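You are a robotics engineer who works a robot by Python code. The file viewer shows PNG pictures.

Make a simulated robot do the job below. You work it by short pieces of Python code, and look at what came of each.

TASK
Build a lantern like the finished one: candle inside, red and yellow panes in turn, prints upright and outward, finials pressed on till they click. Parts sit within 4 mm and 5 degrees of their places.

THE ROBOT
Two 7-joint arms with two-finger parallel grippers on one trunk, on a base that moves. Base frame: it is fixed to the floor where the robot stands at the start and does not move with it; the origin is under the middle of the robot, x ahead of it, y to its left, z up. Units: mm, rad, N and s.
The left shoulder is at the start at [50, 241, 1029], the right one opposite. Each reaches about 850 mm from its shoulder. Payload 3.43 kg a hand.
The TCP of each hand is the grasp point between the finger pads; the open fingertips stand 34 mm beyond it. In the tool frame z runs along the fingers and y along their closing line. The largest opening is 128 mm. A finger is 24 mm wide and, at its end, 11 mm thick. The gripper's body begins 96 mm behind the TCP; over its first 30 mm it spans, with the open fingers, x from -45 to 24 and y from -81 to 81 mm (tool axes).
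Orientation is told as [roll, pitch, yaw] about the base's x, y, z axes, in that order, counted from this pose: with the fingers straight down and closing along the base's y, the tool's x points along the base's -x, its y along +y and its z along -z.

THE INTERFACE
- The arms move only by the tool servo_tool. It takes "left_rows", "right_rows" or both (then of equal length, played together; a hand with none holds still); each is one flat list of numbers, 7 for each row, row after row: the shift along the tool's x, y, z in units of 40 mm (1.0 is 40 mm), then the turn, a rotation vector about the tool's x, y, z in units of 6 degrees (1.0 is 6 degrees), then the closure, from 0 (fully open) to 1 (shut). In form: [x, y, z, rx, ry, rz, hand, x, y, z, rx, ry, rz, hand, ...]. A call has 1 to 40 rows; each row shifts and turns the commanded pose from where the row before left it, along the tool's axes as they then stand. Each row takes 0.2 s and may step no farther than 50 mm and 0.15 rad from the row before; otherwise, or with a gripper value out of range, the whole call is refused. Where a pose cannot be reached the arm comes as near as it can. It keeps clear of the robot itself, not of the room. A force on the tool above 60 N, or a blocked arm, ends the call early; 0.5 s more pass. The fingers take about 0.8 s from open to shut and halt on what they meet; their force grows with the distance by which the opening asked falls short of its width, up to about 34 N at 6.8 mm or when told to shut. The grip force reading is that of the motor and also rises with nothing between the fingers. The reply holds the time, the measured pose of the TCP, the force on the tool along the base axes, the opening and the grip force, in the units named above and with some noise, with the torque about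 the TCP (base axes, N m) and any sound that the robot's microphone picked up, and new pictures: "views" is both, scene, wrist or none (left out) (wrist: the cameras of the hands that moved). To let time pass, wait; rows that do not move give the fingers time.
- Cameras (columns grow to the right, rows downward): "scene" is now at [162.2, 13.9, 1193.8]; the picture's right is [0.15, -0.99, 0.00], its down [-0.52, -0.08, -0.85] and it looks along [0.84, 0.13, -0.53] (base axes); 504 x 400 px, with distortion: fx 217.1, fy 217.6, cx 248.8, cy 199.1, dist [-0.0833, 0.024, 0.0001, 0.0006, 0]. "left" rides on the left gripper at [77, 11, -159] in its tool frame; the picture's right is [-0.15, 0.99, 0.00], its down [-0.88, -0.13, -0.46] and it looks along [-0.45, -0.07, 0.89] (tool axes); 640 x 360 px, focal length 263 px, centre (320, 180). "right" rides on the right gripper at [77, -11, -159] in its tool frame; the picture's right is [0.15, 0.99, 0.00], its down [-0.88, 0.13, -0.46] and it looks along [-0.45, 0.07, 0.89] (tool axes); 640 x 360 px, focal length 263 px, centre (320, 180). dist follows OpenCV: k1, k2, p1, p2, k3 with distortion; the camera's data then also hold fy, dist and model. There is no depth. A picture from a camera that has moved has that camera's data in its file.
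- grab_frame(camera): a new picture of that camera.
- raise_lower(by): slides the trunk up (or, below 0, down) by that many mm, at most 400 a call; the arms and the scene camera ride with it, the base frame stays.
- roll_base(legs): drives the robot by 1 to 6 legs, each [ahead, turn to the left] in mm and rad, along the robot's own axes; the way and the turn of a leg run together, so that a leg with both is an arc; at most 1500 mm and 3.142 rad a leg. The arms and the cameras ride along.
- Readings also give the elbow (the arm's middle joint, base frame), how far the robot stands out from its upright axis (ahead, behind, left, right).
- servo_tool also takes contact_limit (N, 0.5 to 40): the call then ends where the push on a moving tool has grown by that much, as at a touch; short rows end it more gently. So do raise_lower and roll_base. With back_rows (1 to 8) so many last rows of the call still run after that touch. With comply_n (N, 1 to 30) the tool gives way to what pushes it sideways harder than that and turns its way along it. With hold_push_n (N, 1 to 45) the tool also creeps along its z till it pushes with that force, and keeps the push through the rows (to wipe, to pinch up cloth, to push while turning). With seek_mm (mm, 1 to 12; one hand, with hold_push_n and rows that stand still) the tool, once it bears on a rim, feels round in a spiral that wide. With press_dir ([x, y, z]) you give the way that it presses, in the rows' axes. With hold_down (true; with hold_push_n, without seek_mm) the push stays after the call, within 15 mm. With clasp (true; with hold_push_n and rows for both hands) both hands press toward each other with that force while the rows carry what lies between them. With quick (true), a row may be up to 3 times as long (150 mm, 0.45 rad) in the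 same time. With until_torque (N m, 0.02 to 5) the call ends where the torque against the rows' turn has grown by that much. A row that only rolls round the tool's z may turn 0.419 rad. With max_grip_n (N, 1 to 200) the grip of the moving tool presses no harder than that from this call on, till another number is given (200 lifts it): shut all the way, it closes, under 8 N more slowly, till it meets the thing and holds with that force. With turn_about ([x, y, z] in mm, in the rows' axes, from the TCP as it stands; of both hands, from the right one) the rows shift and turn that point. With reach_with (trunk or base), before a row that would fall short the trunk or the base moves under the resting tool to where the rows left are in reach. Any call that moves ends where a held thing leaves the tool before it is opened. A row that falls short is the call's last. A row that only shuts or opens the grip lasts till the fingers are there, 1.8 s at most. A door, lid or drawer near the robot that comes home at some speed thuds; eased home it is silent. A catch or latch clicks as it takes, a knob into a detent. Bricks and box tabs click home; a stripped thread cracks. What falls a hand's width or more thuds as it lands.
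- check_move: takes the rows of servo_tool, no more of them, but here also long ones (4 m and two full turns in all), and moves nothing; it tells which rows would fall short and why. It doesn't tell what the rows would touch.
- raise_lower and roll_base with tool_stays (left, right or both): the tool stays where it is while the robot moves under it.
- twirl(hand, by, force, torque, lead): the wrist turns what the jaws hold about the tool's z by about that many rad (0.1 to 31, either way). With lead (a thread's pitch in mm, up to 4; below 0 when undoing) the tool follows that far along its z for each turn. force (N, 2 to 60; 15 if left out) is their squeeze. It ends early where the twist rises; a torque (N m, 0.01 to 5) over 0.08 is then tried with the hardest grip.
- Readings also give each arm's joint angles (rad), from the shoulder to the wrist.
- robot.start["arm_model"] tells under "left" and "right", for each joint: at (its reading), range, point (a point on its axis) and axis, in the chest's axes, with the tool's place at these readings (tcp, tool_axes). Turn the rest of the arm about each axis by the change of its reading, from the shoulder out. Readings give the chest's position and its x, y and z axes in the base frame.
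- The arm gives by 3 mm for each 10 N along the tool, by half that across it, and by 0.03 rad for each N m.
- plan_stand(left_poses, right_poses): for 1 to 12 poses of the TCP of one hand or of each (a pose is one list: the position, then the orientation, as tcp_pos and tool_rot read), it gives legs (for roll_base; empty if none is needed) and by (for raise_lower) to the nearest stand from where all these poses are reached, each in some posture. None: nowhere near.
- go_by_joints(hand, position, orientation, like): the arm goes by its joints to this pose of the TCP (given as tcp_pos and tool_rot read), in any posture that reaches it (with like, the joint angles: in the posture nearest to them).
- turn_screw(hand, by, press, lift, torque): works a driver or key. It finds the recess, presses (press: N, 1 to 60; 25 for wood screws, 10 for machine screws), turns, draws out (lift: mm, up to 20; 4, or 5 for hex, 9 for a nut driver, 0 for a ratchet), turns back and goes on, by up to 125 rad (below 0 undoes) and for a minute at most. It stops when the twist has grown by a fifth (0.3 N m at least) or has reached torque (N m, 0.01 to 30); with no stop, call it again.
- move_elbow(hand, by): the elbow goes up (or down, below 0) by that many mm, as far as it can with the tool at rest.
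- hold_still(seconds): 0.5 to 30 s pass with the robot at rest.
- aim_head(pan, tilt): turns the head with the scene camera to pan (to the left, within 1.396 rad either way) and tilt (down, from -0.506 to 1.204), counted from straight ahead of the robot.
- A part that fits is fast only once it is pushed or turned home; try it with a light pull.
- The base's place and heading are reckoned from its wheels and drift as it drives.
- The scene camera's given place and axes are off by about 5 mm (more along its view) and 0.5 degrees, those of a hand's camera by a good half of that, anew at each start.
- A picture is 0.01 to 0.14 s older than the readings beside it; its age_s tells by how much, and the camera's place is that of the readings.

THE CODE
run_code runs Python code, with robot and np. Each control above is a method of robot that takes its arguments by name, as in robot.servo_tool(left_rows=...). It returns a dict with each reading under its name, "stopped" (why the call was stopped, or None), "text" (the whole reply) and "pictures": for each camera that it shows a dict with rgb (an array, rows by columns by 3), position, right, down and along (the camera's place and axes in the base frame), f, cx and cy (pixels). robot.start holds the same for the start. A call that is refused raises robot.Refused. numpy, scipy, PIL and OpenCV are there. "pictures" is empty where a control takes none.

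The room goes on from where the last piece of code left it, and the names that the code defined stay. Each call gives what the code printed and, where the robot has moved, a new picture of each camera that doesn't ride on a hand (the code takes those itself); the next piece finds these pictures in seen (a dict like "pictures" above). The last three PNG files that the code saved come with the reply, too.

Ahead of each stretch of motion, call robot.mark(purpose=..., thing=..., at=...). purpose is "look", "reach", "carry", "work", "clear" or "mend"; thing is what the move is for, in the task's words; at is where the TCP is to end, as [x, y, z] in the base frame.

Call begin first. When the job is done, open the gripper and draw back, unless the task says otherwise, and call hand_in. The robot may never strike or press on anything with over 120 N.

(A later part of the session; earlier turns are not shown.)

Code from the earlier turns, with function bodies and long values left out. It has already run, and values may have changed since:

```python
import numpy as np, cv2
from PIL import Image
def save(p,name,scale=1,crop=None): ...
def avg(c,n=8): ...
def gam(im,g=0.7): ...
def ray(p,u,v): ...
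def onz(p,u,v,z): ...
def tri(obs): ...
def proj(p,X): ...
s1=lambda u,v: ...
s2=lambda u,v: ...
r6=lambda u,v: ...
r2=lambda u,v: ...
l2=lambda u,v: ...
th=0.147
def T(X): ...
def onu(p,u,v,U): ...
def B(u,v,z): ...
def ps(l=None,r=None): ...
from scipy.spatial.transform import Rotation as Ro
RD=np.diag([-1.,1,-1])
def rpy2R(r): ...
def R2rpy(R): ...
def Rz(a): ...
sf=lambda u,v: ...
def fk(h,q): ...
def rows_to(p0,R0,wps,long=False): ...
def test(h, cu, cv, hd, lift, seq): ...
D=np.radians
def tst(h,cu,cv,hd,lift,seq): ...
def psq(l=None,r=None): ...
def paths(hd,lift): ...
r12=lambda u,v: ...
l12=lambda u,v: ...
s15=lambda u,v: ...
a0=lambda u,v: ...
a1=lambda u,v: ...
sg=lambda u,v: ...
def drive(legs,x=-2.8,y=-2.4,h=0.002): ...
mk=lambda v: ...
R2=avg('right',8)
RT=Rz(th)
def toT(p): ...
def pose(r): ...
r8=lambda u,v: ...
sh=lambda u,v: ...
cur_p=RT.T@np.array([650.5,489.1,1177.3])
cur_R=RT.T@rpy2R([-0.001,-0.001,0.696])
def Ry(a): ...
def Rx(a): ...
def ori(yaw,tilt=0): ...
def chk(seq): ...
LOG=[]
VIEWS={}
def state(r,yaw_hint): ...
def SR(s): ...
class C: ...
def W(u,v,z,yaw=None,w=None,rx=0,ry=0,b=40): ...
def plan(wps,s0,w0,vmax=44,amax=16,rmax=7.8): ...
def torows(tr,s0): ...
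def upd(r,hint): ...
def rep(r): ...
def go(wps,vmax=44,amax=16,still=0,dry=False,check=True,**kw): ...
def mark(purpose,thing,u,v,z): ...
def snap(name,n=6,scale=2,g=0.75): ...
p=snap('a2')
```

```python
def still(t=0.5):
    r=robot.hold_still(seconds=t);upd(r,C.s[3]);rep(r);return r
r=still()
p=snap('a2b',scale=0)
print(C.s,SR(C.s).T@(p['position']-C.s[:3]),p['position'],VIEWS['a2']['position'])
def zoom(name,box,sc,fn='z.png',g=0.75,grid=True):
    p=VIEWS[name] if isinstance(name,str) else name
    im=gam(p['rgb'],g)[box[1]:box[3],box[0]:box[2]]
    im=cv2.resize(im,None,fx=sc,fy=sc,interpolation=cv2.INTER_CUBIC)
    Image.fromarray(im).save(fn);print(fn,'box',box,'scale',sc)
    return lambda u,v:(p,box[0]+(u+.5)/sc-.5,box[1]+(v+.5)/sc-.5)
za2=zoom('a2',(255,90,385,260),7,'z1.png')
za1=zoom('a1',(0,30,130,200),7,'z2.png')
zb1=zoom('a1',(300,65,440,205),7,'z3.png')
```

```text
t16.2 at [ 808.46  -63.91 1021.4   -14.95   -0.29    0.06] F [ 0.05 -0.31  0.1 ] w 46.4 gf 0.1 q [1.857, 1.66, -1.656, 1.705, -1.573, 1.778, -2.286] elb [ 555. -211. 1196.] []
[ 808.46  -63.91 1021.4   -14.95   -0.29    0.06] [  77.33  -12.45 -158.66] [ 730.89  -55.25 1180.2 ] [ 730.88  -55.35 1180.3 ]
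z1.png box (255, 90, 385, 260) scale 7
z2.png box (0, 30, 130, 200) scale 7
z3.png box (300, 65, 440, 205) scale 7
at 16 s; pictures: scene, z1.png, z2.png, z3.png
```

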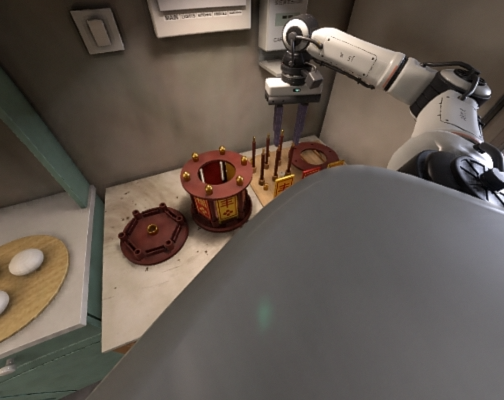

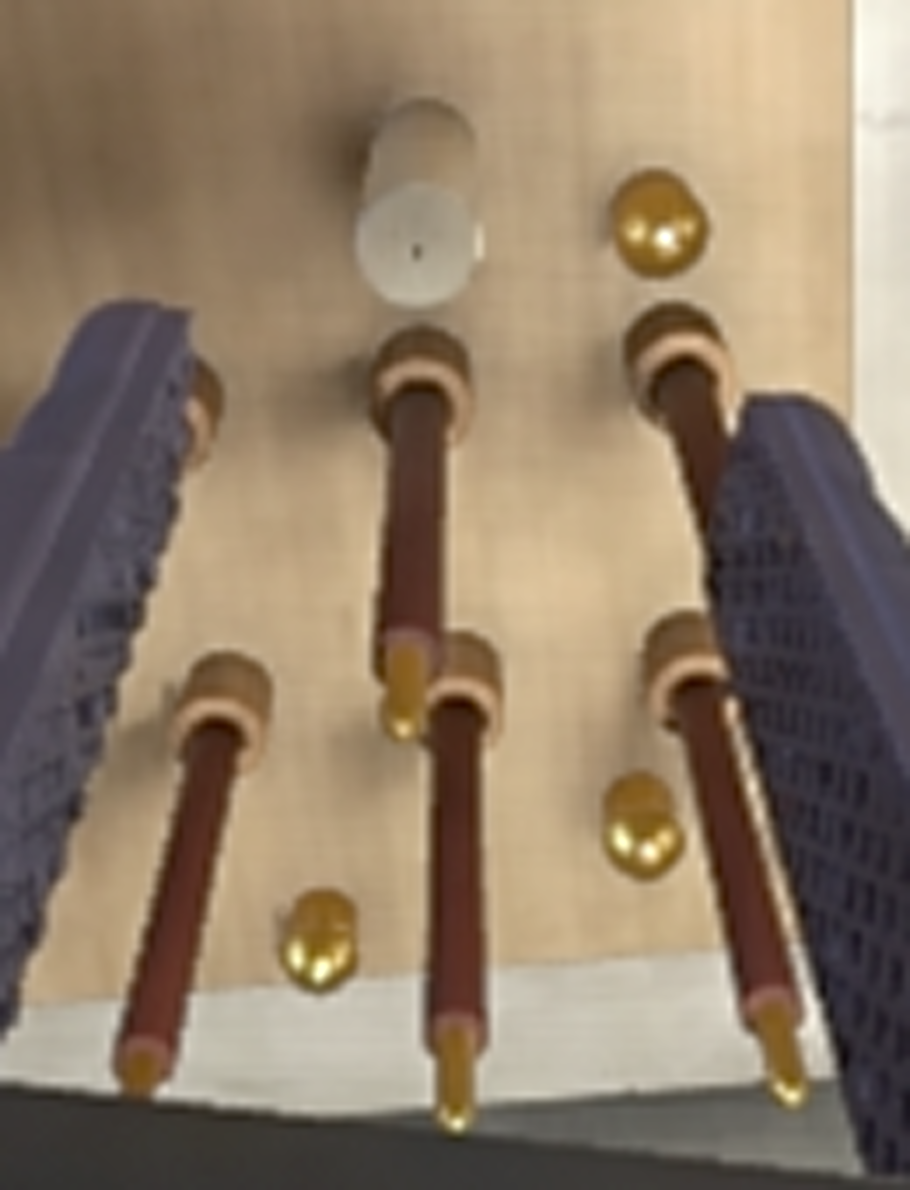

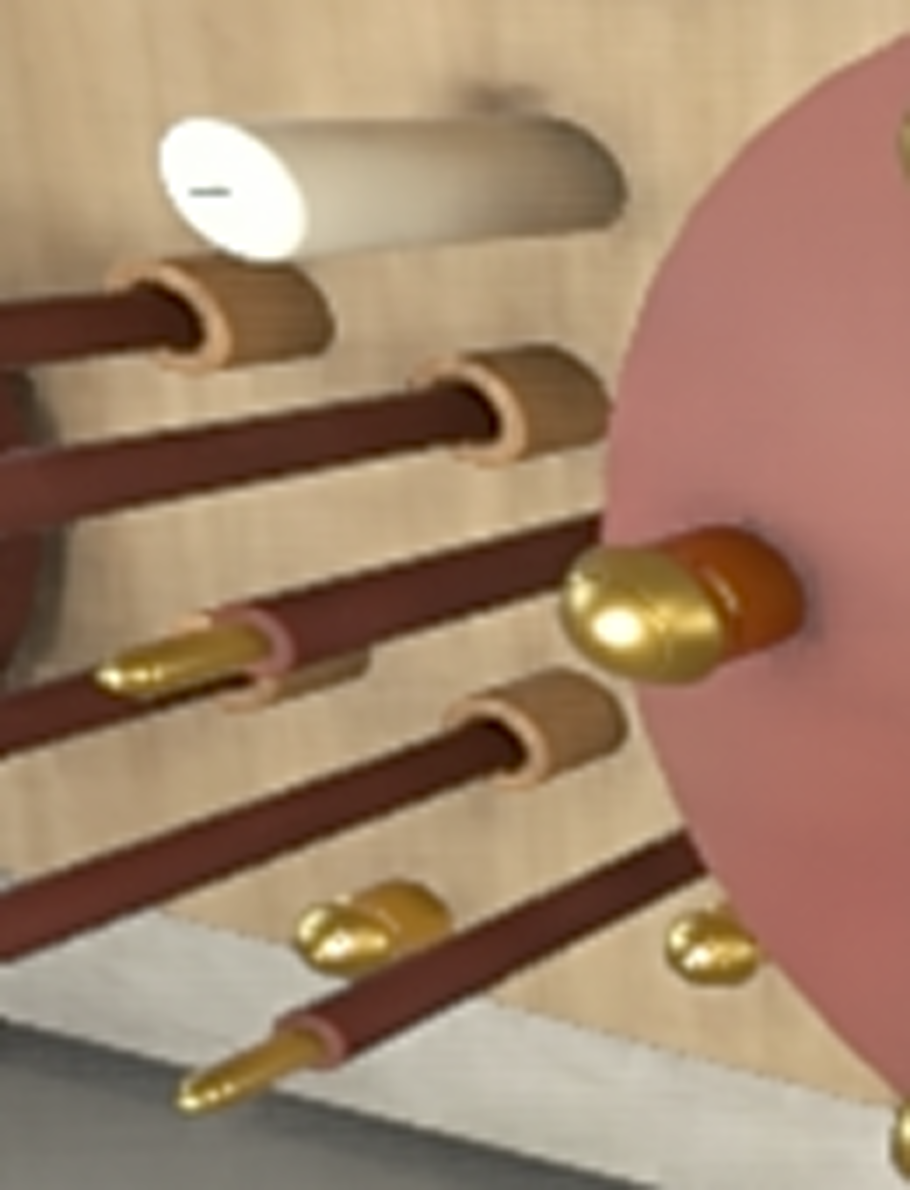

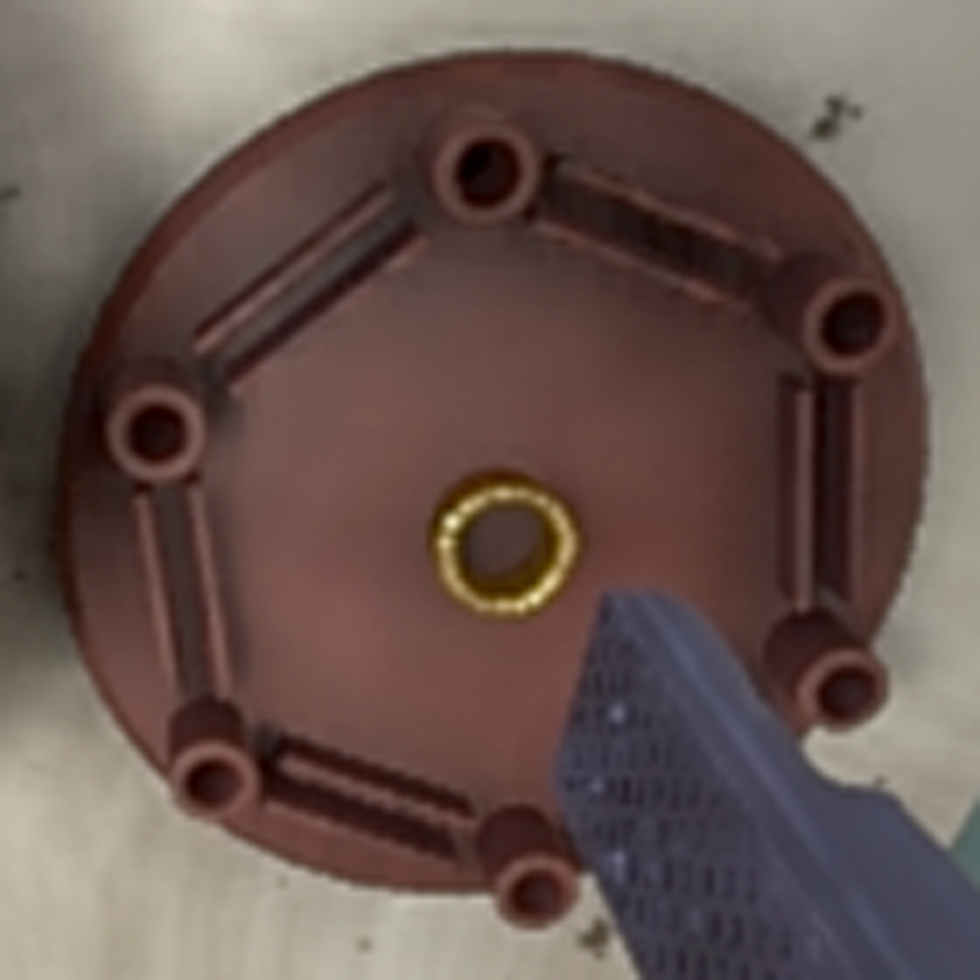

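```python
VIEWS['a0']=toT(R2);VIEWS['a0']['s']=np.r_[cur_p,np.degrees(0.696-th),-0.06,-0.06]
za0=lambda u,v:(VIEWS['a0'],)+r8(u,v)[1:]
z2=lambda n:(lambda u,v:(VIEWS[n],(u+.5)/2-.5,(v+.5)/2-.5))
OB={'candle':[za2(417,245),za1(232,190)],
'tipBL':[za2(792,1095),za1(187,1102)],
'shBL':[za2(771,1010),za1(308,1040)],
'holdFM':[za2(421,402),za1(172,316)],
'holdFL':[za2(682,378),za1(468,408)],
'holdBL':[za2(692,695),za1(492,745)],
'finA':[za2(319,950),za1(345,940)],
'finB':[za2(643,835),za1(712,948)],
's0':[za0(517,185),zb1(487,173)],'s1':[za0(170,306),zb1(156,433)],'s2':[za0(143,657),zb1(215,781)],'s3':[za0(412,871),zb1(536,892)],'s4':[za0(720,776),zb1(843,688)],'s5':[za0(796,442),zb1(850,325)],'cup':[za0(468,541),zb1(507,549)],
'spot1':[za0(862,279),zb1(833,118)],'spot2':[z2('a1')(398,36),z2('a2')(847,37)]}
for k,o in OB.items(): print(k,*tri(o))
A2=VIEWS['a2']
print('candle dia',np.linalg.norm(onz(*za2(357,245),859)-onz(*za2(478,245),859)))
for n,a,z in [('fin3',(698,243),800),('fin4',(670,39),800),('fin5',(235,10),800),('pane BL',(617,127),910),('pane BL',(753,113),910),('pane BM',(412,149),910),('pane BR',(216,171),910),('ringhole',(408,284),802),('ringhole',(297,295),802),('ringhole',(282,385),802),('ringhole',(364,454),802)]:
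    print(n,onz(*z2('a2')(*a),z))
```

```text
candle [813.61 -73.5  871.56] [0.4, 0.4]
tipBL [936.05 -26.24 952.22] [0.9, 0.9]
shBL [935.78 -26.51 930.89] [0.7, 0.7]
holdFM [835.75 -75.57 883.27] [1.3, 1.3]
holdFL [836.78 -31.13 881.84] [1.4, 1.4]
holdBL [899.83 -32.77 881.58] [0.3, 0.3]
finA [ 999.33 -121.99  817.29] [1.5, 1.5]
finB [975.08 -41.27 816.48] [1.4, 1.4]
s0 [724.36 327.62 833.95] [0.2, 0.2]
s1 [795.64 282.27 832.37] [0.4, 0.4]
s2 [870.   321.9  831.71] [0.6, 0.6]
s3 [874.71 406.1  829.97] [0.9, 0.9]
s4 [803.19 450.75 830.26] [1.0, 1.0]
s5 [728.16 411.76 831.25] [0.0, 0.0]
cup [798.57 366.79 821.92] [0.5, 0.5]
spot1 [693.31 404.56 790.03] [0.4, 0.4]
spot2 [715.26  75.79 790.05] [0.2, 0.2]
candle dia 21.419705654965313
fin3 [833.08 -27.03 800.  ]
fin4 [704.06 -36.08 800.  ]
fin5 [ 658.91 -297.38  800.  ]
pane BL [744.28 -69.54 910.  ]
pane BL [745.54  -5.93 910.  ]
pane BM [ 742.71 -168.6   910.  ]
pane BR [ 741.58 -267.27  910.  ]
ringhole [ 839.17 -246.31  802.  ]
ringhole [ 838.21 -333.39  802.  ]
ringhole [ 912.68 -378.26  802.  ]
ringhole [ 988.72 -335.24  802.  ]
at 16 s; pictures: none, as the robot has not moved
```

```python
OB['holdFR']=[za2(170,415),za1(172,316)];OB['holdFM']=[za2(421,402),za1(468,408)];OB['holdBM']=[za2(455,716),za1(492,745)];del OB['holdFL'],OB['holdBL'],OB['holdFR']
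for k in ('holdFM','holdBM'): print(k,*tri(OB[k]))
mark('reach','candle',813.6,-73.5,869)
go([W(813.6,-73.5,950,-15,w=40),W(813.6,-73.5,869,-15,w=40)],vmax=35,still=1)
p=snap('a3')
print(C.s,SR(C.s).T@(p['position']-C.s[:3]))
```

```text
holdFM [859.62 -79.63 822.18] [0.7, 0.7]
holdBM [934.47 -81.17 822.34] [1.1, 1.1]
t17.8 at [814.67 -75.24 869.7  -14.95   0.23   0.06] F [-0.25  0.34 -0.1 ] w 40.2 gf 0.1 q [1.599, 1.639, -1.892, 1.639, -1.59, 1.278, -2.328] elb [ 562. -212. 1192.] ["right joints allow a turn about the tool's z of: [5.236, -0.698]"]
[814.67 -75.24 869.7  -14.95   0.23   0.06] [  78.75  -10.99 -156.77]
at 18 s; pictures: scene, r.png
```

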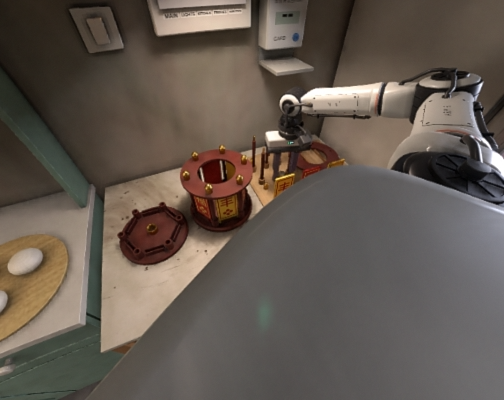

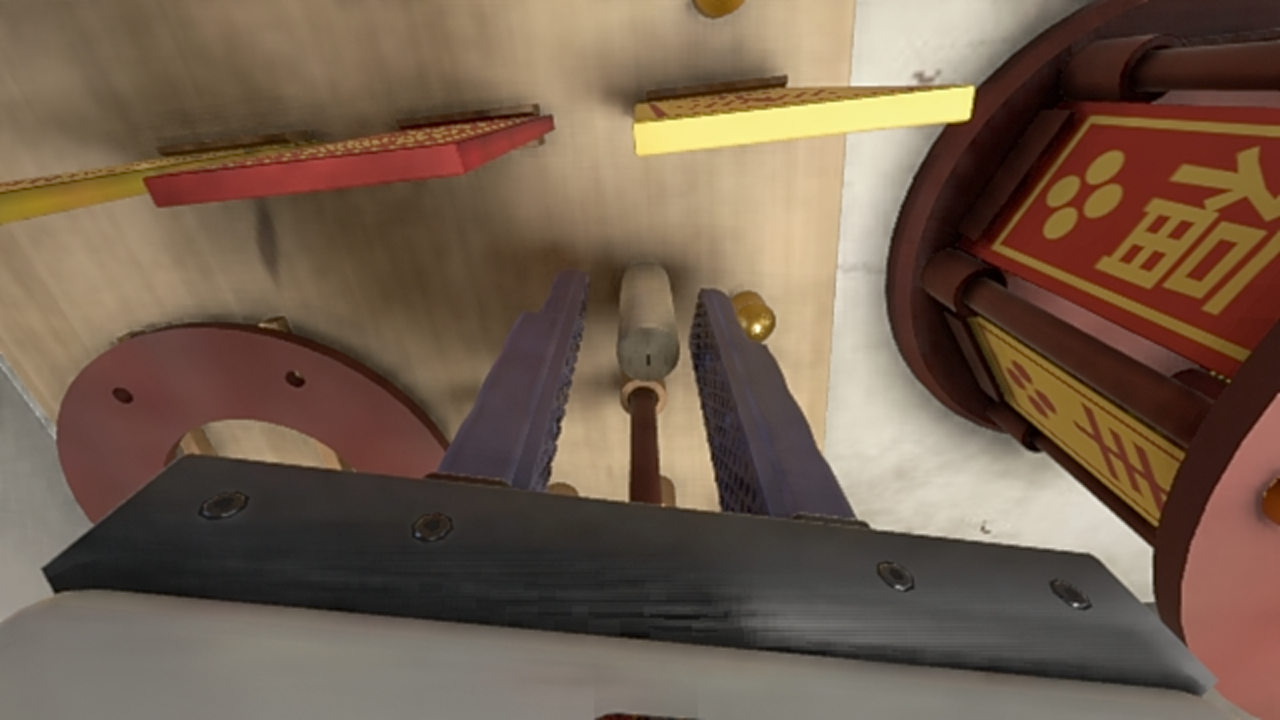

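```python
def ortho(p,z,box,res=1.0,g=0.75):
    # box: u0,u1,v0,v1 ; picture: up = +u, right = -v
    us=np.arange(box[1],box[0],-res);vs=np.arange(box[3],box[2],-res)
    U,V=np.meshgrid(us,vs,indexing='ij')
    X=np.stack([U.ravel(),V.ravel(),np.full(U.size,z)],1)
    uv=proj(p,X).astype(np.float32)
    uv[((X-p['position'])@p['along'])<1]=-10
    return cv2.remap(gam(p['rgb'],g),uv[:,0].reshape(U.shape),uv[:,1].reshape(U.shape),cv2.INTER_CUBIC)
ims=[ortho(VIEWS[n],790,(620,1080,-350,520),1.0) for n in ('a0','a1','a2','a3')]
save(np.vstack([np.hstack(ims[:2]),np.hstack(ims[2:])]),'z1.png',1)
za3=zoom('a3',(260,110,400,270),7,'z2.png')
```

```text
z2.png box (260, 110, 400, 270) scale 7
at 18 s; pictures: z1.png, z2.png
```

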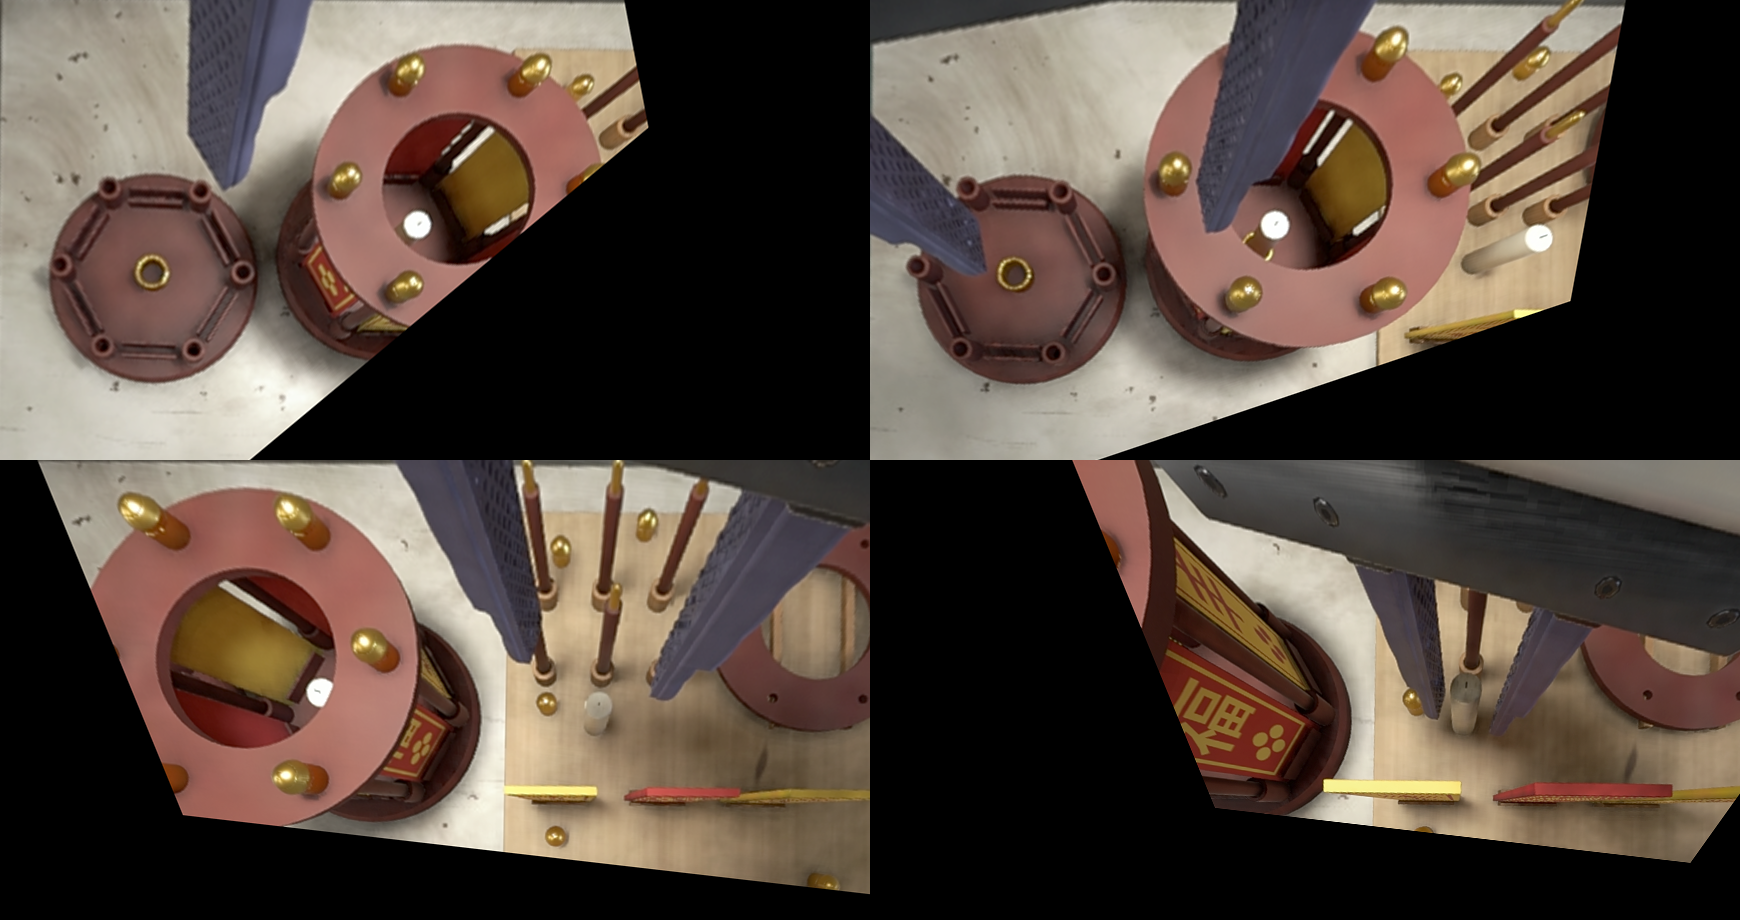

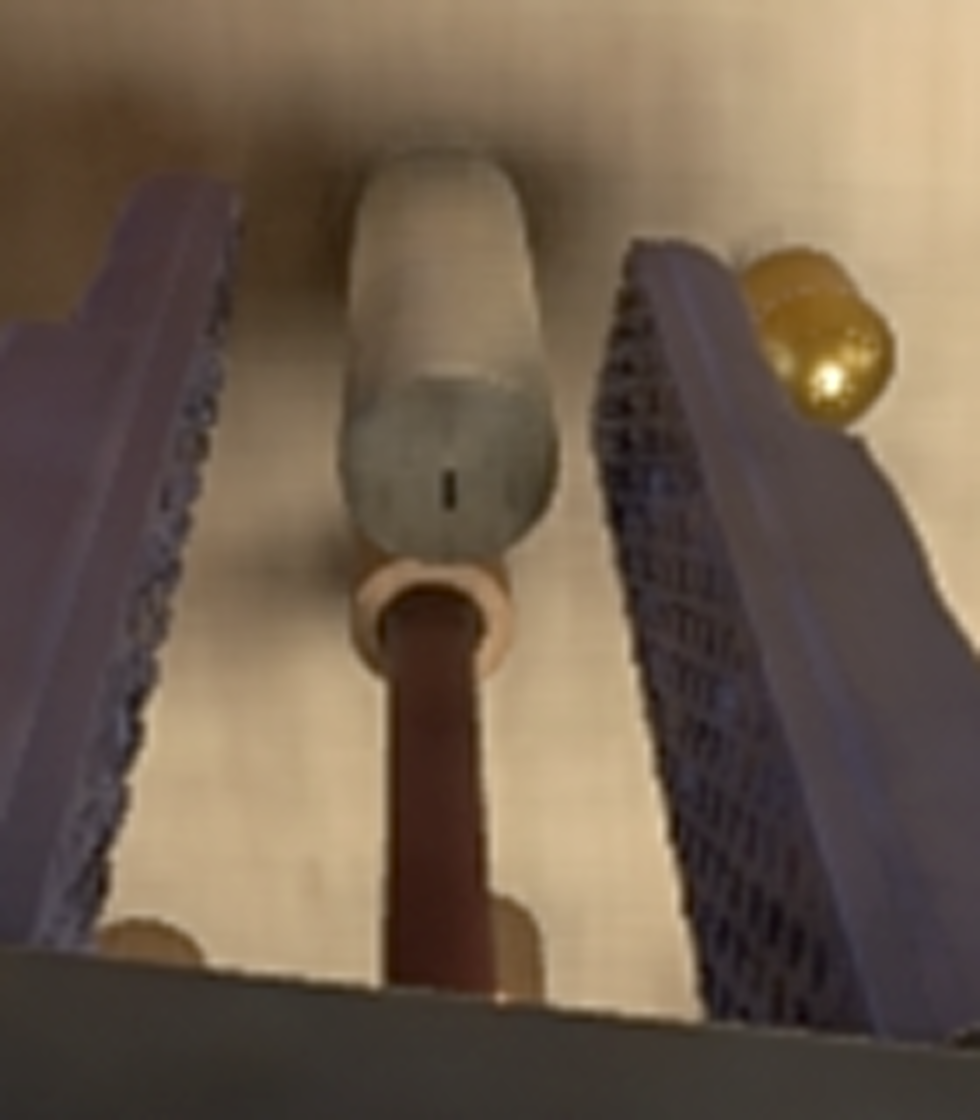

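```python
for n in ('a0','a1','a2','a2b','a3'):
    p=VIEWS[n];R=SR(p['s']);print(n,R.T@(p['position']-p['s'][:3]),np.round(1000*R.T@p['right']),np.round(1000*R.T@p['down']),np.round(1000*R.T@p['along']))
OB['candle'].append(za3(449,468));print(tri(OB['candle']))
OB['holdFM'].append(za3(432,628));print(tri(OB['holdFM']))
def intool(p,off=None):
    R=SR(p['s']);q=dict(p)
    q['position']=R.T@(p['position']-p['s'][:3]) if off is None else np.array(off,float)
    for k in ('right','down','along'): q[k]=R.T@p[k]
    return q
Q=intool(VIEWS['a3'],[77,-11,-159])
for a in [(240,185),(632,243),(593,420)]: print(onz(Q,*za3(*a)[1:],34))
for z in (-3,0,3): print('candle',onz(Q,*za3(449,468)[1:],z),np.linalg.norm(onz(Q,*za3(339,468)[1:],z)-onz(Q,*za3(559,468)[1:],z)))
Q0=intool(VIEWS['a0'],[77,-11,-159])
for a in [(467,255),(814,306),(797,357),(467,314)]: print(onz(Q0,*z2('a0')(*a)[1:],34))
```

```text
a0 [  77.25  -10.16 -157.07] [145. 989.  -2.] [-881.  129. -455.] [-450.   68.  891.]
a1 [  78.19  -12.42 -158.24] [147. 989.   1.] [-881.  132. -455.] [-450.   66.  890.]
a2 [  77.27  -12.14 -158.76] [147. 989.   1.] [-880.  131. -457.] [-452.   66.  889.]
a2b [  77.33  -12.45 -158.66] [147. 989.   1.] [-880.  131. -457.] [-452.   66.  890.]
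a3 [  78.75  -10.99 -156.77] [145. 989.   2.] [-881.  130. -455.] [-450.   64.  891.]
(array([813.07, -73.  , 871.6 ]), [0.5, 0.9, 1.2])
(array([859.36, -79.34, 822.27]), [0.6, 0.9, 0.6])
[ 13.64 -22.26  34.  ]
[13.36 21.09 34.  ]
[-8.35 20.85 34.  ]
candle [ 1.12  2.22 -3.  ] 20.78612453121837
candle [-0.34  2.47  0.  ] 21.18585769528026
candle [-1.8   2.73  3.  ] 21.585590859342155
[ 13.93 -66.81  34.  ]
[13.03 67.49 34.  ]
[-9.61 67.14 34.  ]
[-10.01 -66.88  34.  ]
at 18 s; pictures: none, as the robot has not moved
```

```python
def grip(w=0,shift=(0,0,0),n=1,**kw):
    g=float(np.clip(1-w/128.,0,1));rows=[]
    if np.any(shift): rows+=list(SR(C.s).T@np.array(shift,float)/40)+[0,0,0,g]
    rows+=[0,0,0,0,0,0,g]*n
    r=robot.servo_tool(right_rows=[float(x) for x in rows],**kw);C.w=w;upd(r,C.s[3]);rep(r);return r
mark('reach','candle',814,-73.3,869)
r=grip(0,shift=(-0.3,2.2,0),n=2,max_grip_n=16)
p=snap('a4')
za4=zoom('a4',(260,110,400,270),7,'z2.png')
print(C.s,SR(C.s).T@(p['position']-C.s[:3]))
```

```text
t18.8 at [814.96 -72.55 869.8  -14.95   0.23   0.  ] F [ 0.4  -0.06  0.  ] w 28.1 gf 0.1 q [1.597, 1.635, -1.89, 1.644, -1.593, 1.278, -2.32] elb [ 562. -208. 1191.] ["right joints allow a turn about the tool's z of: [5.236, -0.698]"]
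z2.png box (260, 110, 400, 270) scale 7
[814.96 -72.55 869.8  -14.95   0.23   0.  ] [  78.94  -10.52 -157.34]
at 19 s; pictures: scene, r.png, z2.png
```

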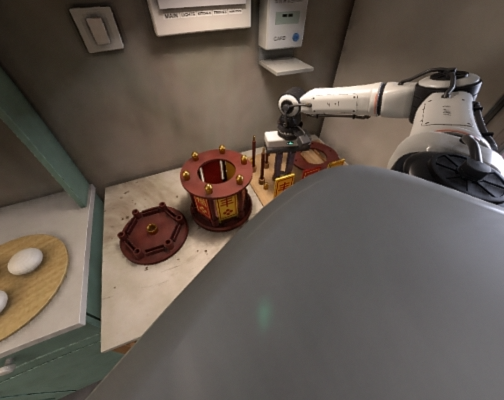

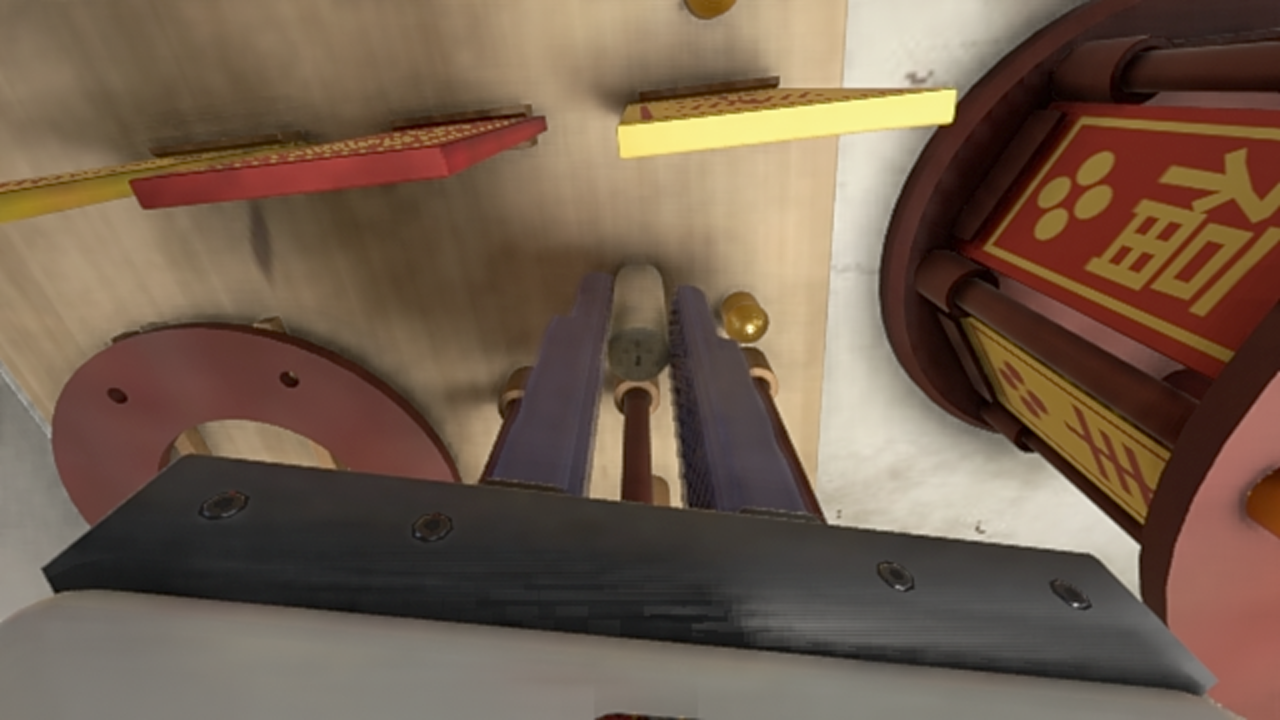

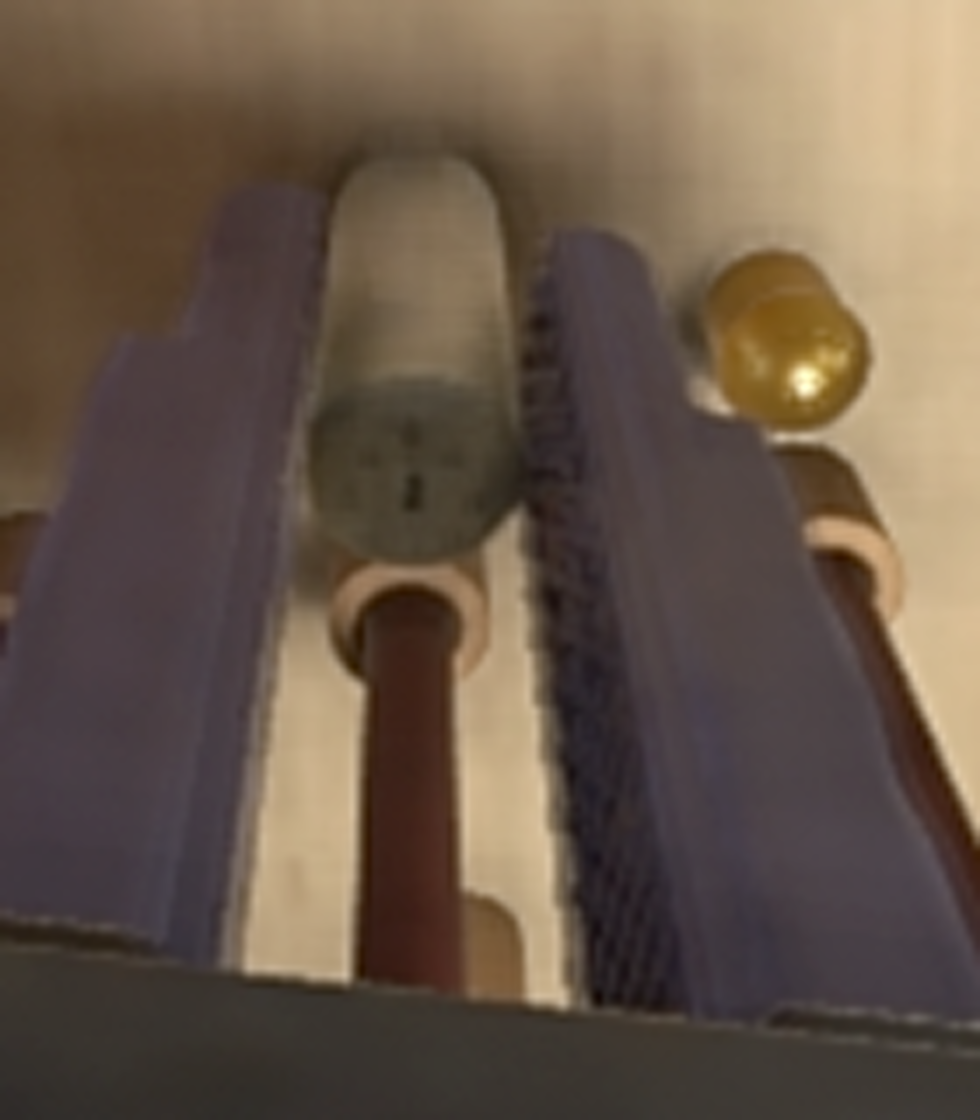

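```python
r=still(0.7)
p=snap('a4',scale=0)
za4=zoom('a4',(260,110,400,270),7,'z2.png')
print(C.s,SR(C.s).T@(p['position']-C.s[:3]))
```

```text
t19.8 at [815.08 -72.47 869.9  -14.95   0.23   0.  ] F [-0.03 -0.2  -0.3 ] w 20.4 gf 16.5 q [1.599, 1.635, -1.89, 1.644, -1.593, 1.278, -2.318] elb [ 562. -208. 1191.] []
z2.png box (260, 110, 400, 270) scale 7
[815.08 -72.47 869.9  -14.95   0.23   0.  ] [  79.03  -10.63 -157.24]
at 20 s; pictures: scene, z2.png
```

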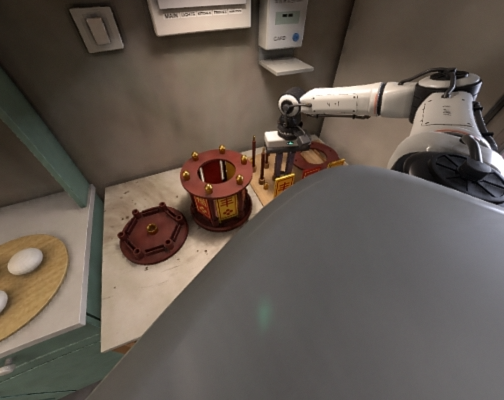

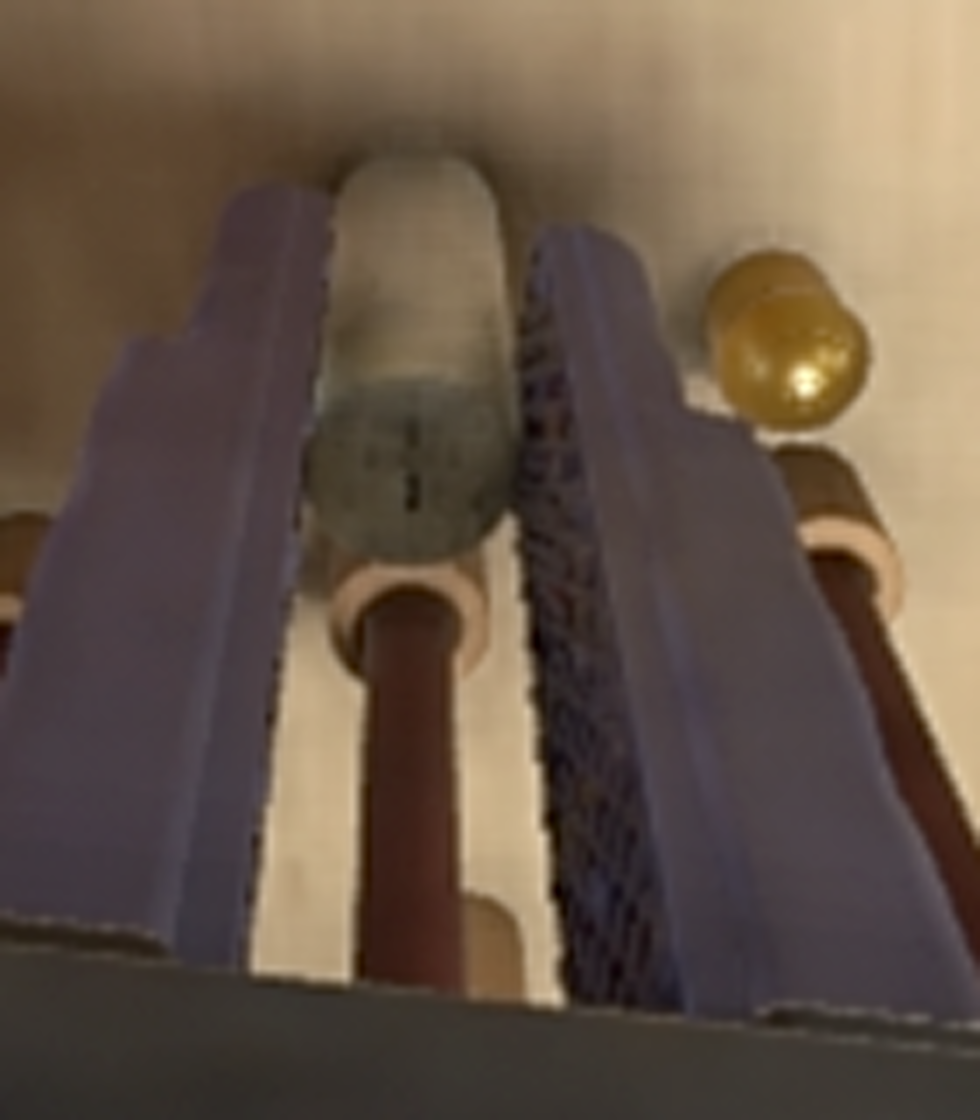

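```python
mark('carry','candle',800.6,367.3,915)
r=go([W(812,-72,1075,-15,b=90),W(800.6,367.3,1075,-15,b=90),W(800.6,367.3,918,-15)],still=1)
p=snap('a5')
za5=zoom('a5',(255,70,395,230),7,'z2.png')
print(C.s,SR(C.s).T@(p['position']-C.s[:3]))
```

```text
t24.0 at [799.97 366.88 916.   -15.01  -0.17  -0.23] F [0.13 0.18 0.4 ] w 20.4 gf 16.6 q [1.524, 0.524, -1.653, 1.299, -1.585, 1.461, -1.553] elb [ 707.   85. 1186.] ["right joints allow a turn about the tool's z of: [4.538, -1.396]"]
z2.png box (255, 70, 395, 230) scale 7
[799.97 366.88 916.   -15.01  -0.17  -0.23] [  78.71   -9.84 -159.29]
at 24 s; pictures: scene, r.png, z2.png
```

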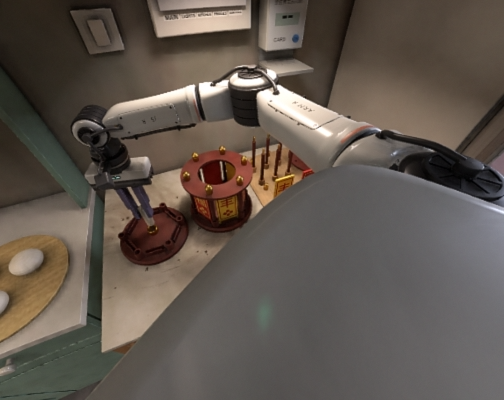

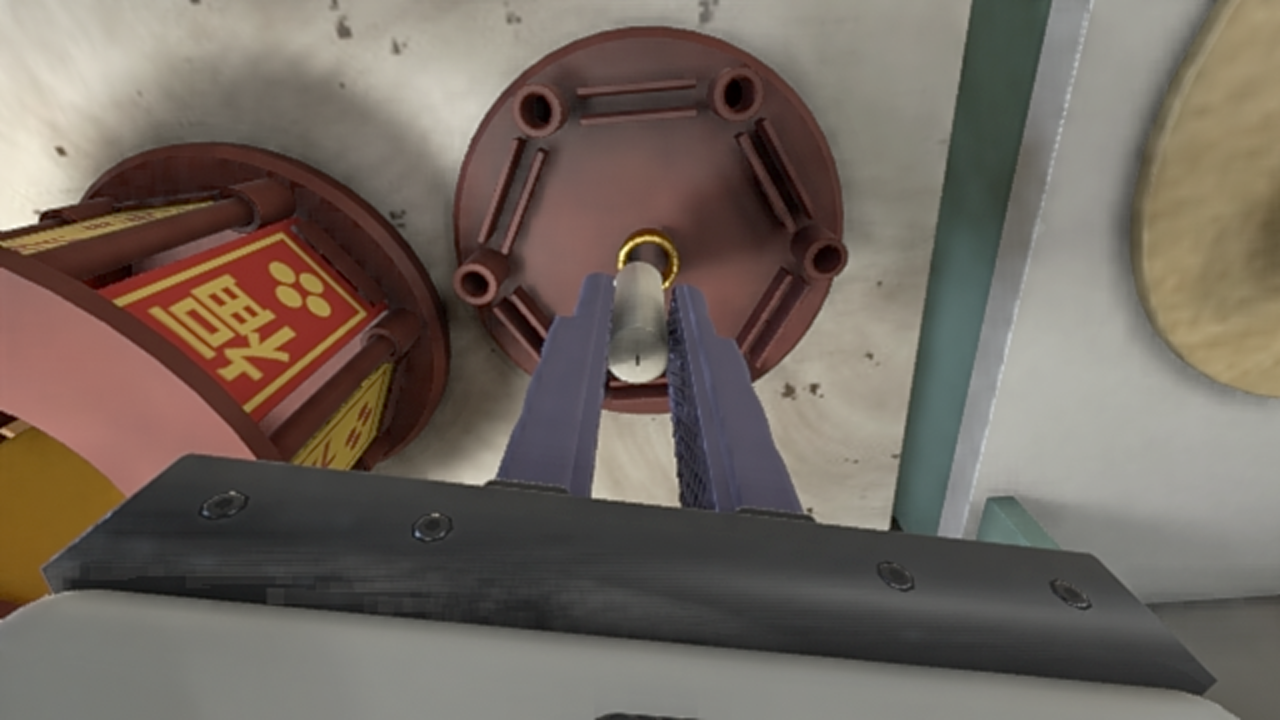

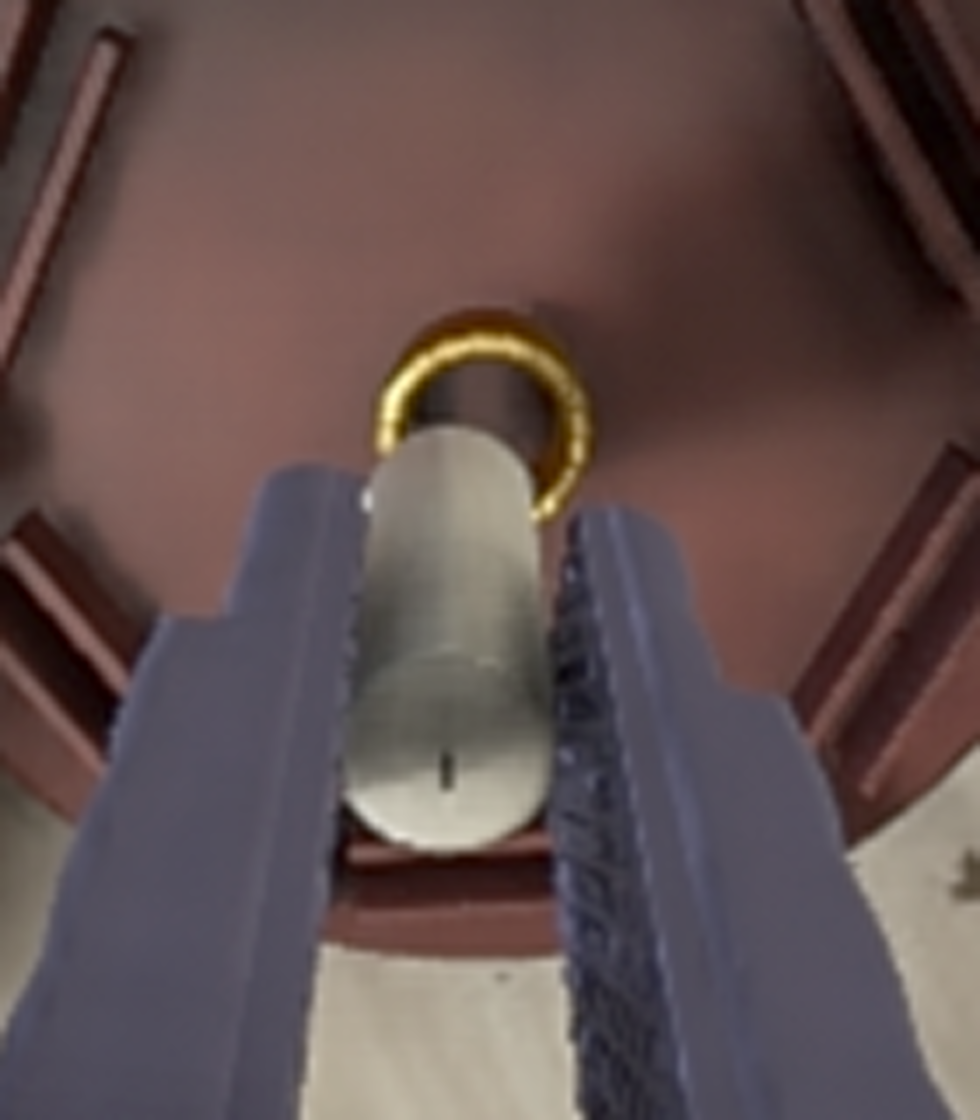

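```python
from scipy.ndimage import map_coordinates,gaussian_filter
from scipy.optimize import minimize,least_squares
def gray(p,ch=None):
    im=p['rgb'].astype(float)
    return (im@[.5,.35,.15] if ch is None else im@np.array(ch,float))
def samp(im,uv): return map_coordinates(im,[uv[:,1],uv[:,0]],order=3,mode='nearest',prefilter=False)
def fitcirc(p,c,z,r,sign=1,ang=(0,360),d=0.7,ch=None,rng=4,freer=False,n=48):
    im=np.sqrt(np.clip(gray(p,ch),0,None)+2);a=D(np.linspace(*ang,n,endpoint=False));e=np.stack([np.cos(a),np.sin(a),0*a],1)
    def sc(x):
        c3=np.array([x[0],x[1],z]);rr=x[2] if freer else r
        return -sign*np.mean(samp(im,proj(p,c3+(rr+d)*e))-samp(im,proj(p,c3+(rr-d)*e)))
    best=min(([c[0]+i,c[1]+j,r] for i in np.arange(-rng,rng+.1,1) for j in np.arange(-rng,rng+.1,1)),key=sc)
    x0=np.array(best if freer else best[:2])
    o=minimize(sc,x0,method='Nelder-Mead',options=dict(initial_simplex=np.vstack([x0,x0+.5*np.eye(len(x0))]),xatol=.01,fatol=1e-4))
    return o.x,-o.fun
S0c={k:tri(OB[k])[0] for k in ['s0','s1','s2','s3','s4','s5','cup']}
PT={}
for n in ('a0','a1','a5'):
    for k,c in S0c.items():
        if n=='a5' and k in('s2','s3'): continue
        if k=='cup':
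            x,s=fitcirc(VIEWS[n],c,822,11.5,ang=(80,270) if n=='a5' else (0,360),freer=True,ch=[0,1,0],rng=6);z=822
        else: x,s=fitcirc(VIEWS[n],c,831.5,6,freer=True,rng=6);z=831.5
        print(n,k,x,round(s,2));PT.setdefault(k,{})[n]=proj(VIEWS[n],[x[0],x[1],z])[0]
ims=[ortho(VIEWS[n],831.5,(690,910,260,480),0.4) for n in ('a0','a1','a5')]
save(np.hstack(ims),'z1.png',1)
```

```text
a0 s0 [725.26 327.48   5.99] 2.32
a0 s1 [796.57 282.21   6.16] 2.09
a0 s2 [871.84 321.11   6.05] 1.72
a0 s3 [875.8  406.03   6.51] 1.61
a0 s4 [803.68 451.04   5.82] 1.48
a0 s5 [728.99 412.04   6.  ] 1.79
a0 cup [799.54 366.49  11.46] 2.29
a1 s0 [724.34 328.2    6.47] 2.14
a1 s1 [795.53 282.61   6.32] 2.07
a1 s2 [870.18 321.43   6.28] 1.66
a1 s3 [875.37 406.37   7.98] 1.44
a1 s4 [802.92 452.62   7.84] 1.71
a1 s5 [727.84 412.02   6.49] 1.8
a1 cup [798.26 366.37  11.68] 2.54
a5 s0 [723.65 332.9    6.72] 3.42
a5 s1 [794.83 287.68   6.65] 3.18
a5 s4 [802.2  456.73   6.67] 2.09
a5 s5 [727.39 418.12   6.61] 2.56
a5 cup [798.01 371.97  12.33] 4.32
at 24 s; pictures: z1.png
```

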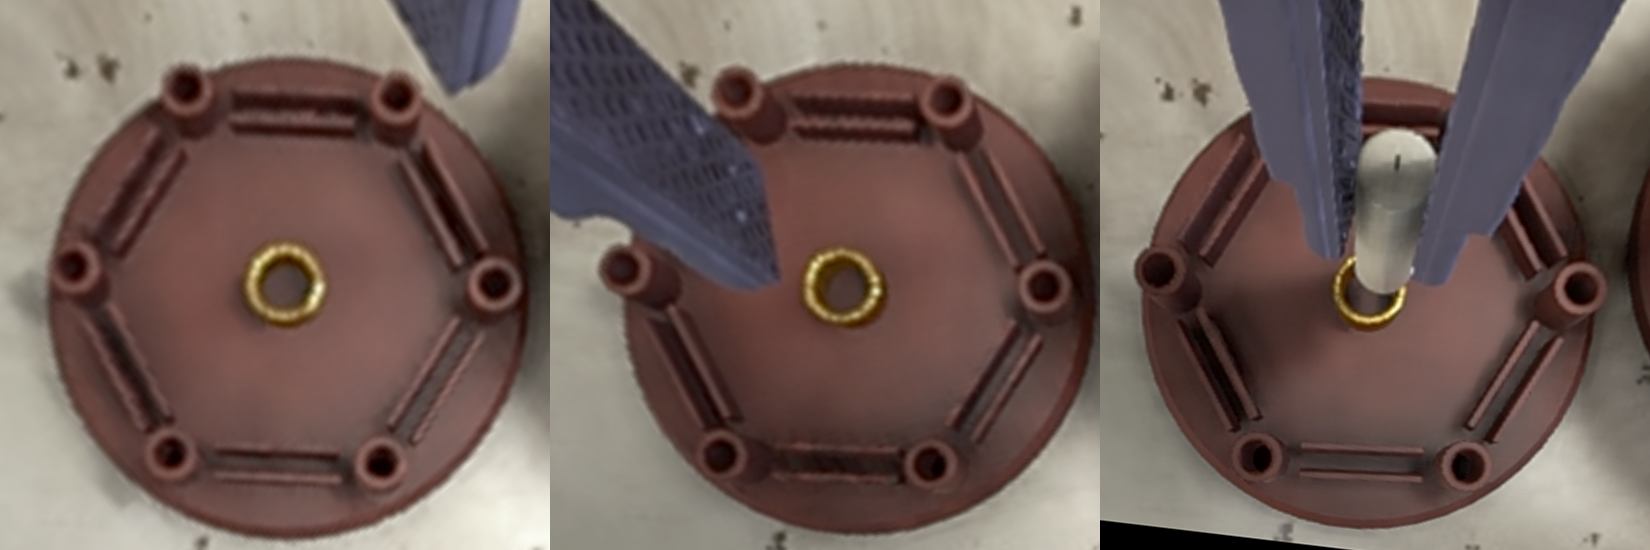

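```python
ims=[ortho(VIEWS[n],790,(620,980,60,520),0.8) for n in ('a0','a1','a5')]
save(np.hstack(ims),'z1.png',1)
def spot(p,c,z=790,h=9):
    im=ortho(p,z,(c[0]-h,c[0]+h,c[1]-h,c[1]+h),0.25,1).astype(float).mean(2)
    d=np.clip(np.percentile(im,70)-im,0,None);d=np.clip(d-0.25*d.max(),0,None)
    i,j=np.indices(d.shape);return np.array([c[0]+h-.25*(d*i).sum()/d.sum(),c[1]+h-.25*(d*j).sum()/d.sum()]),d.max()
for n in ('a0','a1','a5'):
    print(n,[spot(VIEWS[n],c)[0] for c in [(693,406),(712,262),(715,76)]])
for i in range(3):
    q=toT(robot.grab_frame(camera='right')['pictures']['right']);print(q['position'],q['age_s'])
print(VIEWS['a5']['position'])
for r in LOG:
    p,R,_,_=fk('right',r['right_joint angles']);Cx=np.array(r['chest axes']).T
    print(r['robot x, y, heading'],r['chest position'],r['chest axes'][0],'fk-read',Cx@p+r['chest position']-r['right_tcp_pos'],np.degrees(R2rpy(Cx@R)-r['right_tool_rot']))
```

```text
code28:7: RuntimeWarning: invalid value encountered in scalar divide
  i,j=np.indices(d.shape);return np.array([c[0]+h-.25*(d*i).sum()/d.sum(),c[1]+h-.25*(d*j).sum()/d.sum()]),d.max()
a0 [array([695.03, 404.33]), array([718.69, 261.52]), array([nan, nan])]
a1 [array([694.97, 403.27]), array([717.19, 257.25]), array([716.7 ,  77.42])]
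a5 [array([689.24, 406.08]), array([717.11, 256.38]), array([714.7 ,  82.35])]
[ 720.9   378.39 1075.  ] 0.024
[ 720.9   378.39 1075.  ] 0.024
[ 720.9   378.39 1075.  ] 0.024
[ 720.9   378.39 1075.  ]
[194.0, 270.0, 0.699] [194.5, 268.4, 1201.4] [0.7675, 0.641, 0.0] fk-read [ 0.99 -0.09  1.38] [-0.02 -0.01  0.05]
[194.0, 270.0, 0.699] [194.4, 268.2, 1202.2] [0.7675, 0.641, 0.0001] fk-read [ 1.99 -0.65  1.48] [ 0.01 -0.07 -0.12]
[194.0, 270.0, 0.699] [194.5, 268.3, 1202.2] [0.7675, 0.6411, 0.0] fk-read [ 1.95 -0.43  1.06] [-0.1  -0.01 -0.01]
[193.9, 270.0, 0.699] [193.5, 268.4, 1197.5] [0.7675, 0.641, 0.0] fk-read [-0.67  1.04 -1.49] [-0.07  0.06 -0.06]
[194.0, 270.0, 0.699] [193.4, 268.4, 1197.5] [0.7675, 0.6411, 0.0] fk-read [-0.91  0.97 -1.45] [-0.14  0.04  0.04]
[194.0, 270.0, 0.699] [193.5, 268.4, 1197.5] [0.7675, 0.6411, 0.0] fk-read [-0.4   1.29 -0.98] [-0.05 -0.04 -0.07]
[194.0, 270.0, 0.699] [193.1, 267.8, 1201.6] [0.7675, 0.6411, -0.0001] fk-read [-0.05  1.01  0.97] [0.01 0.03 0.  ]
at 24 s; pictures: z1.png
```

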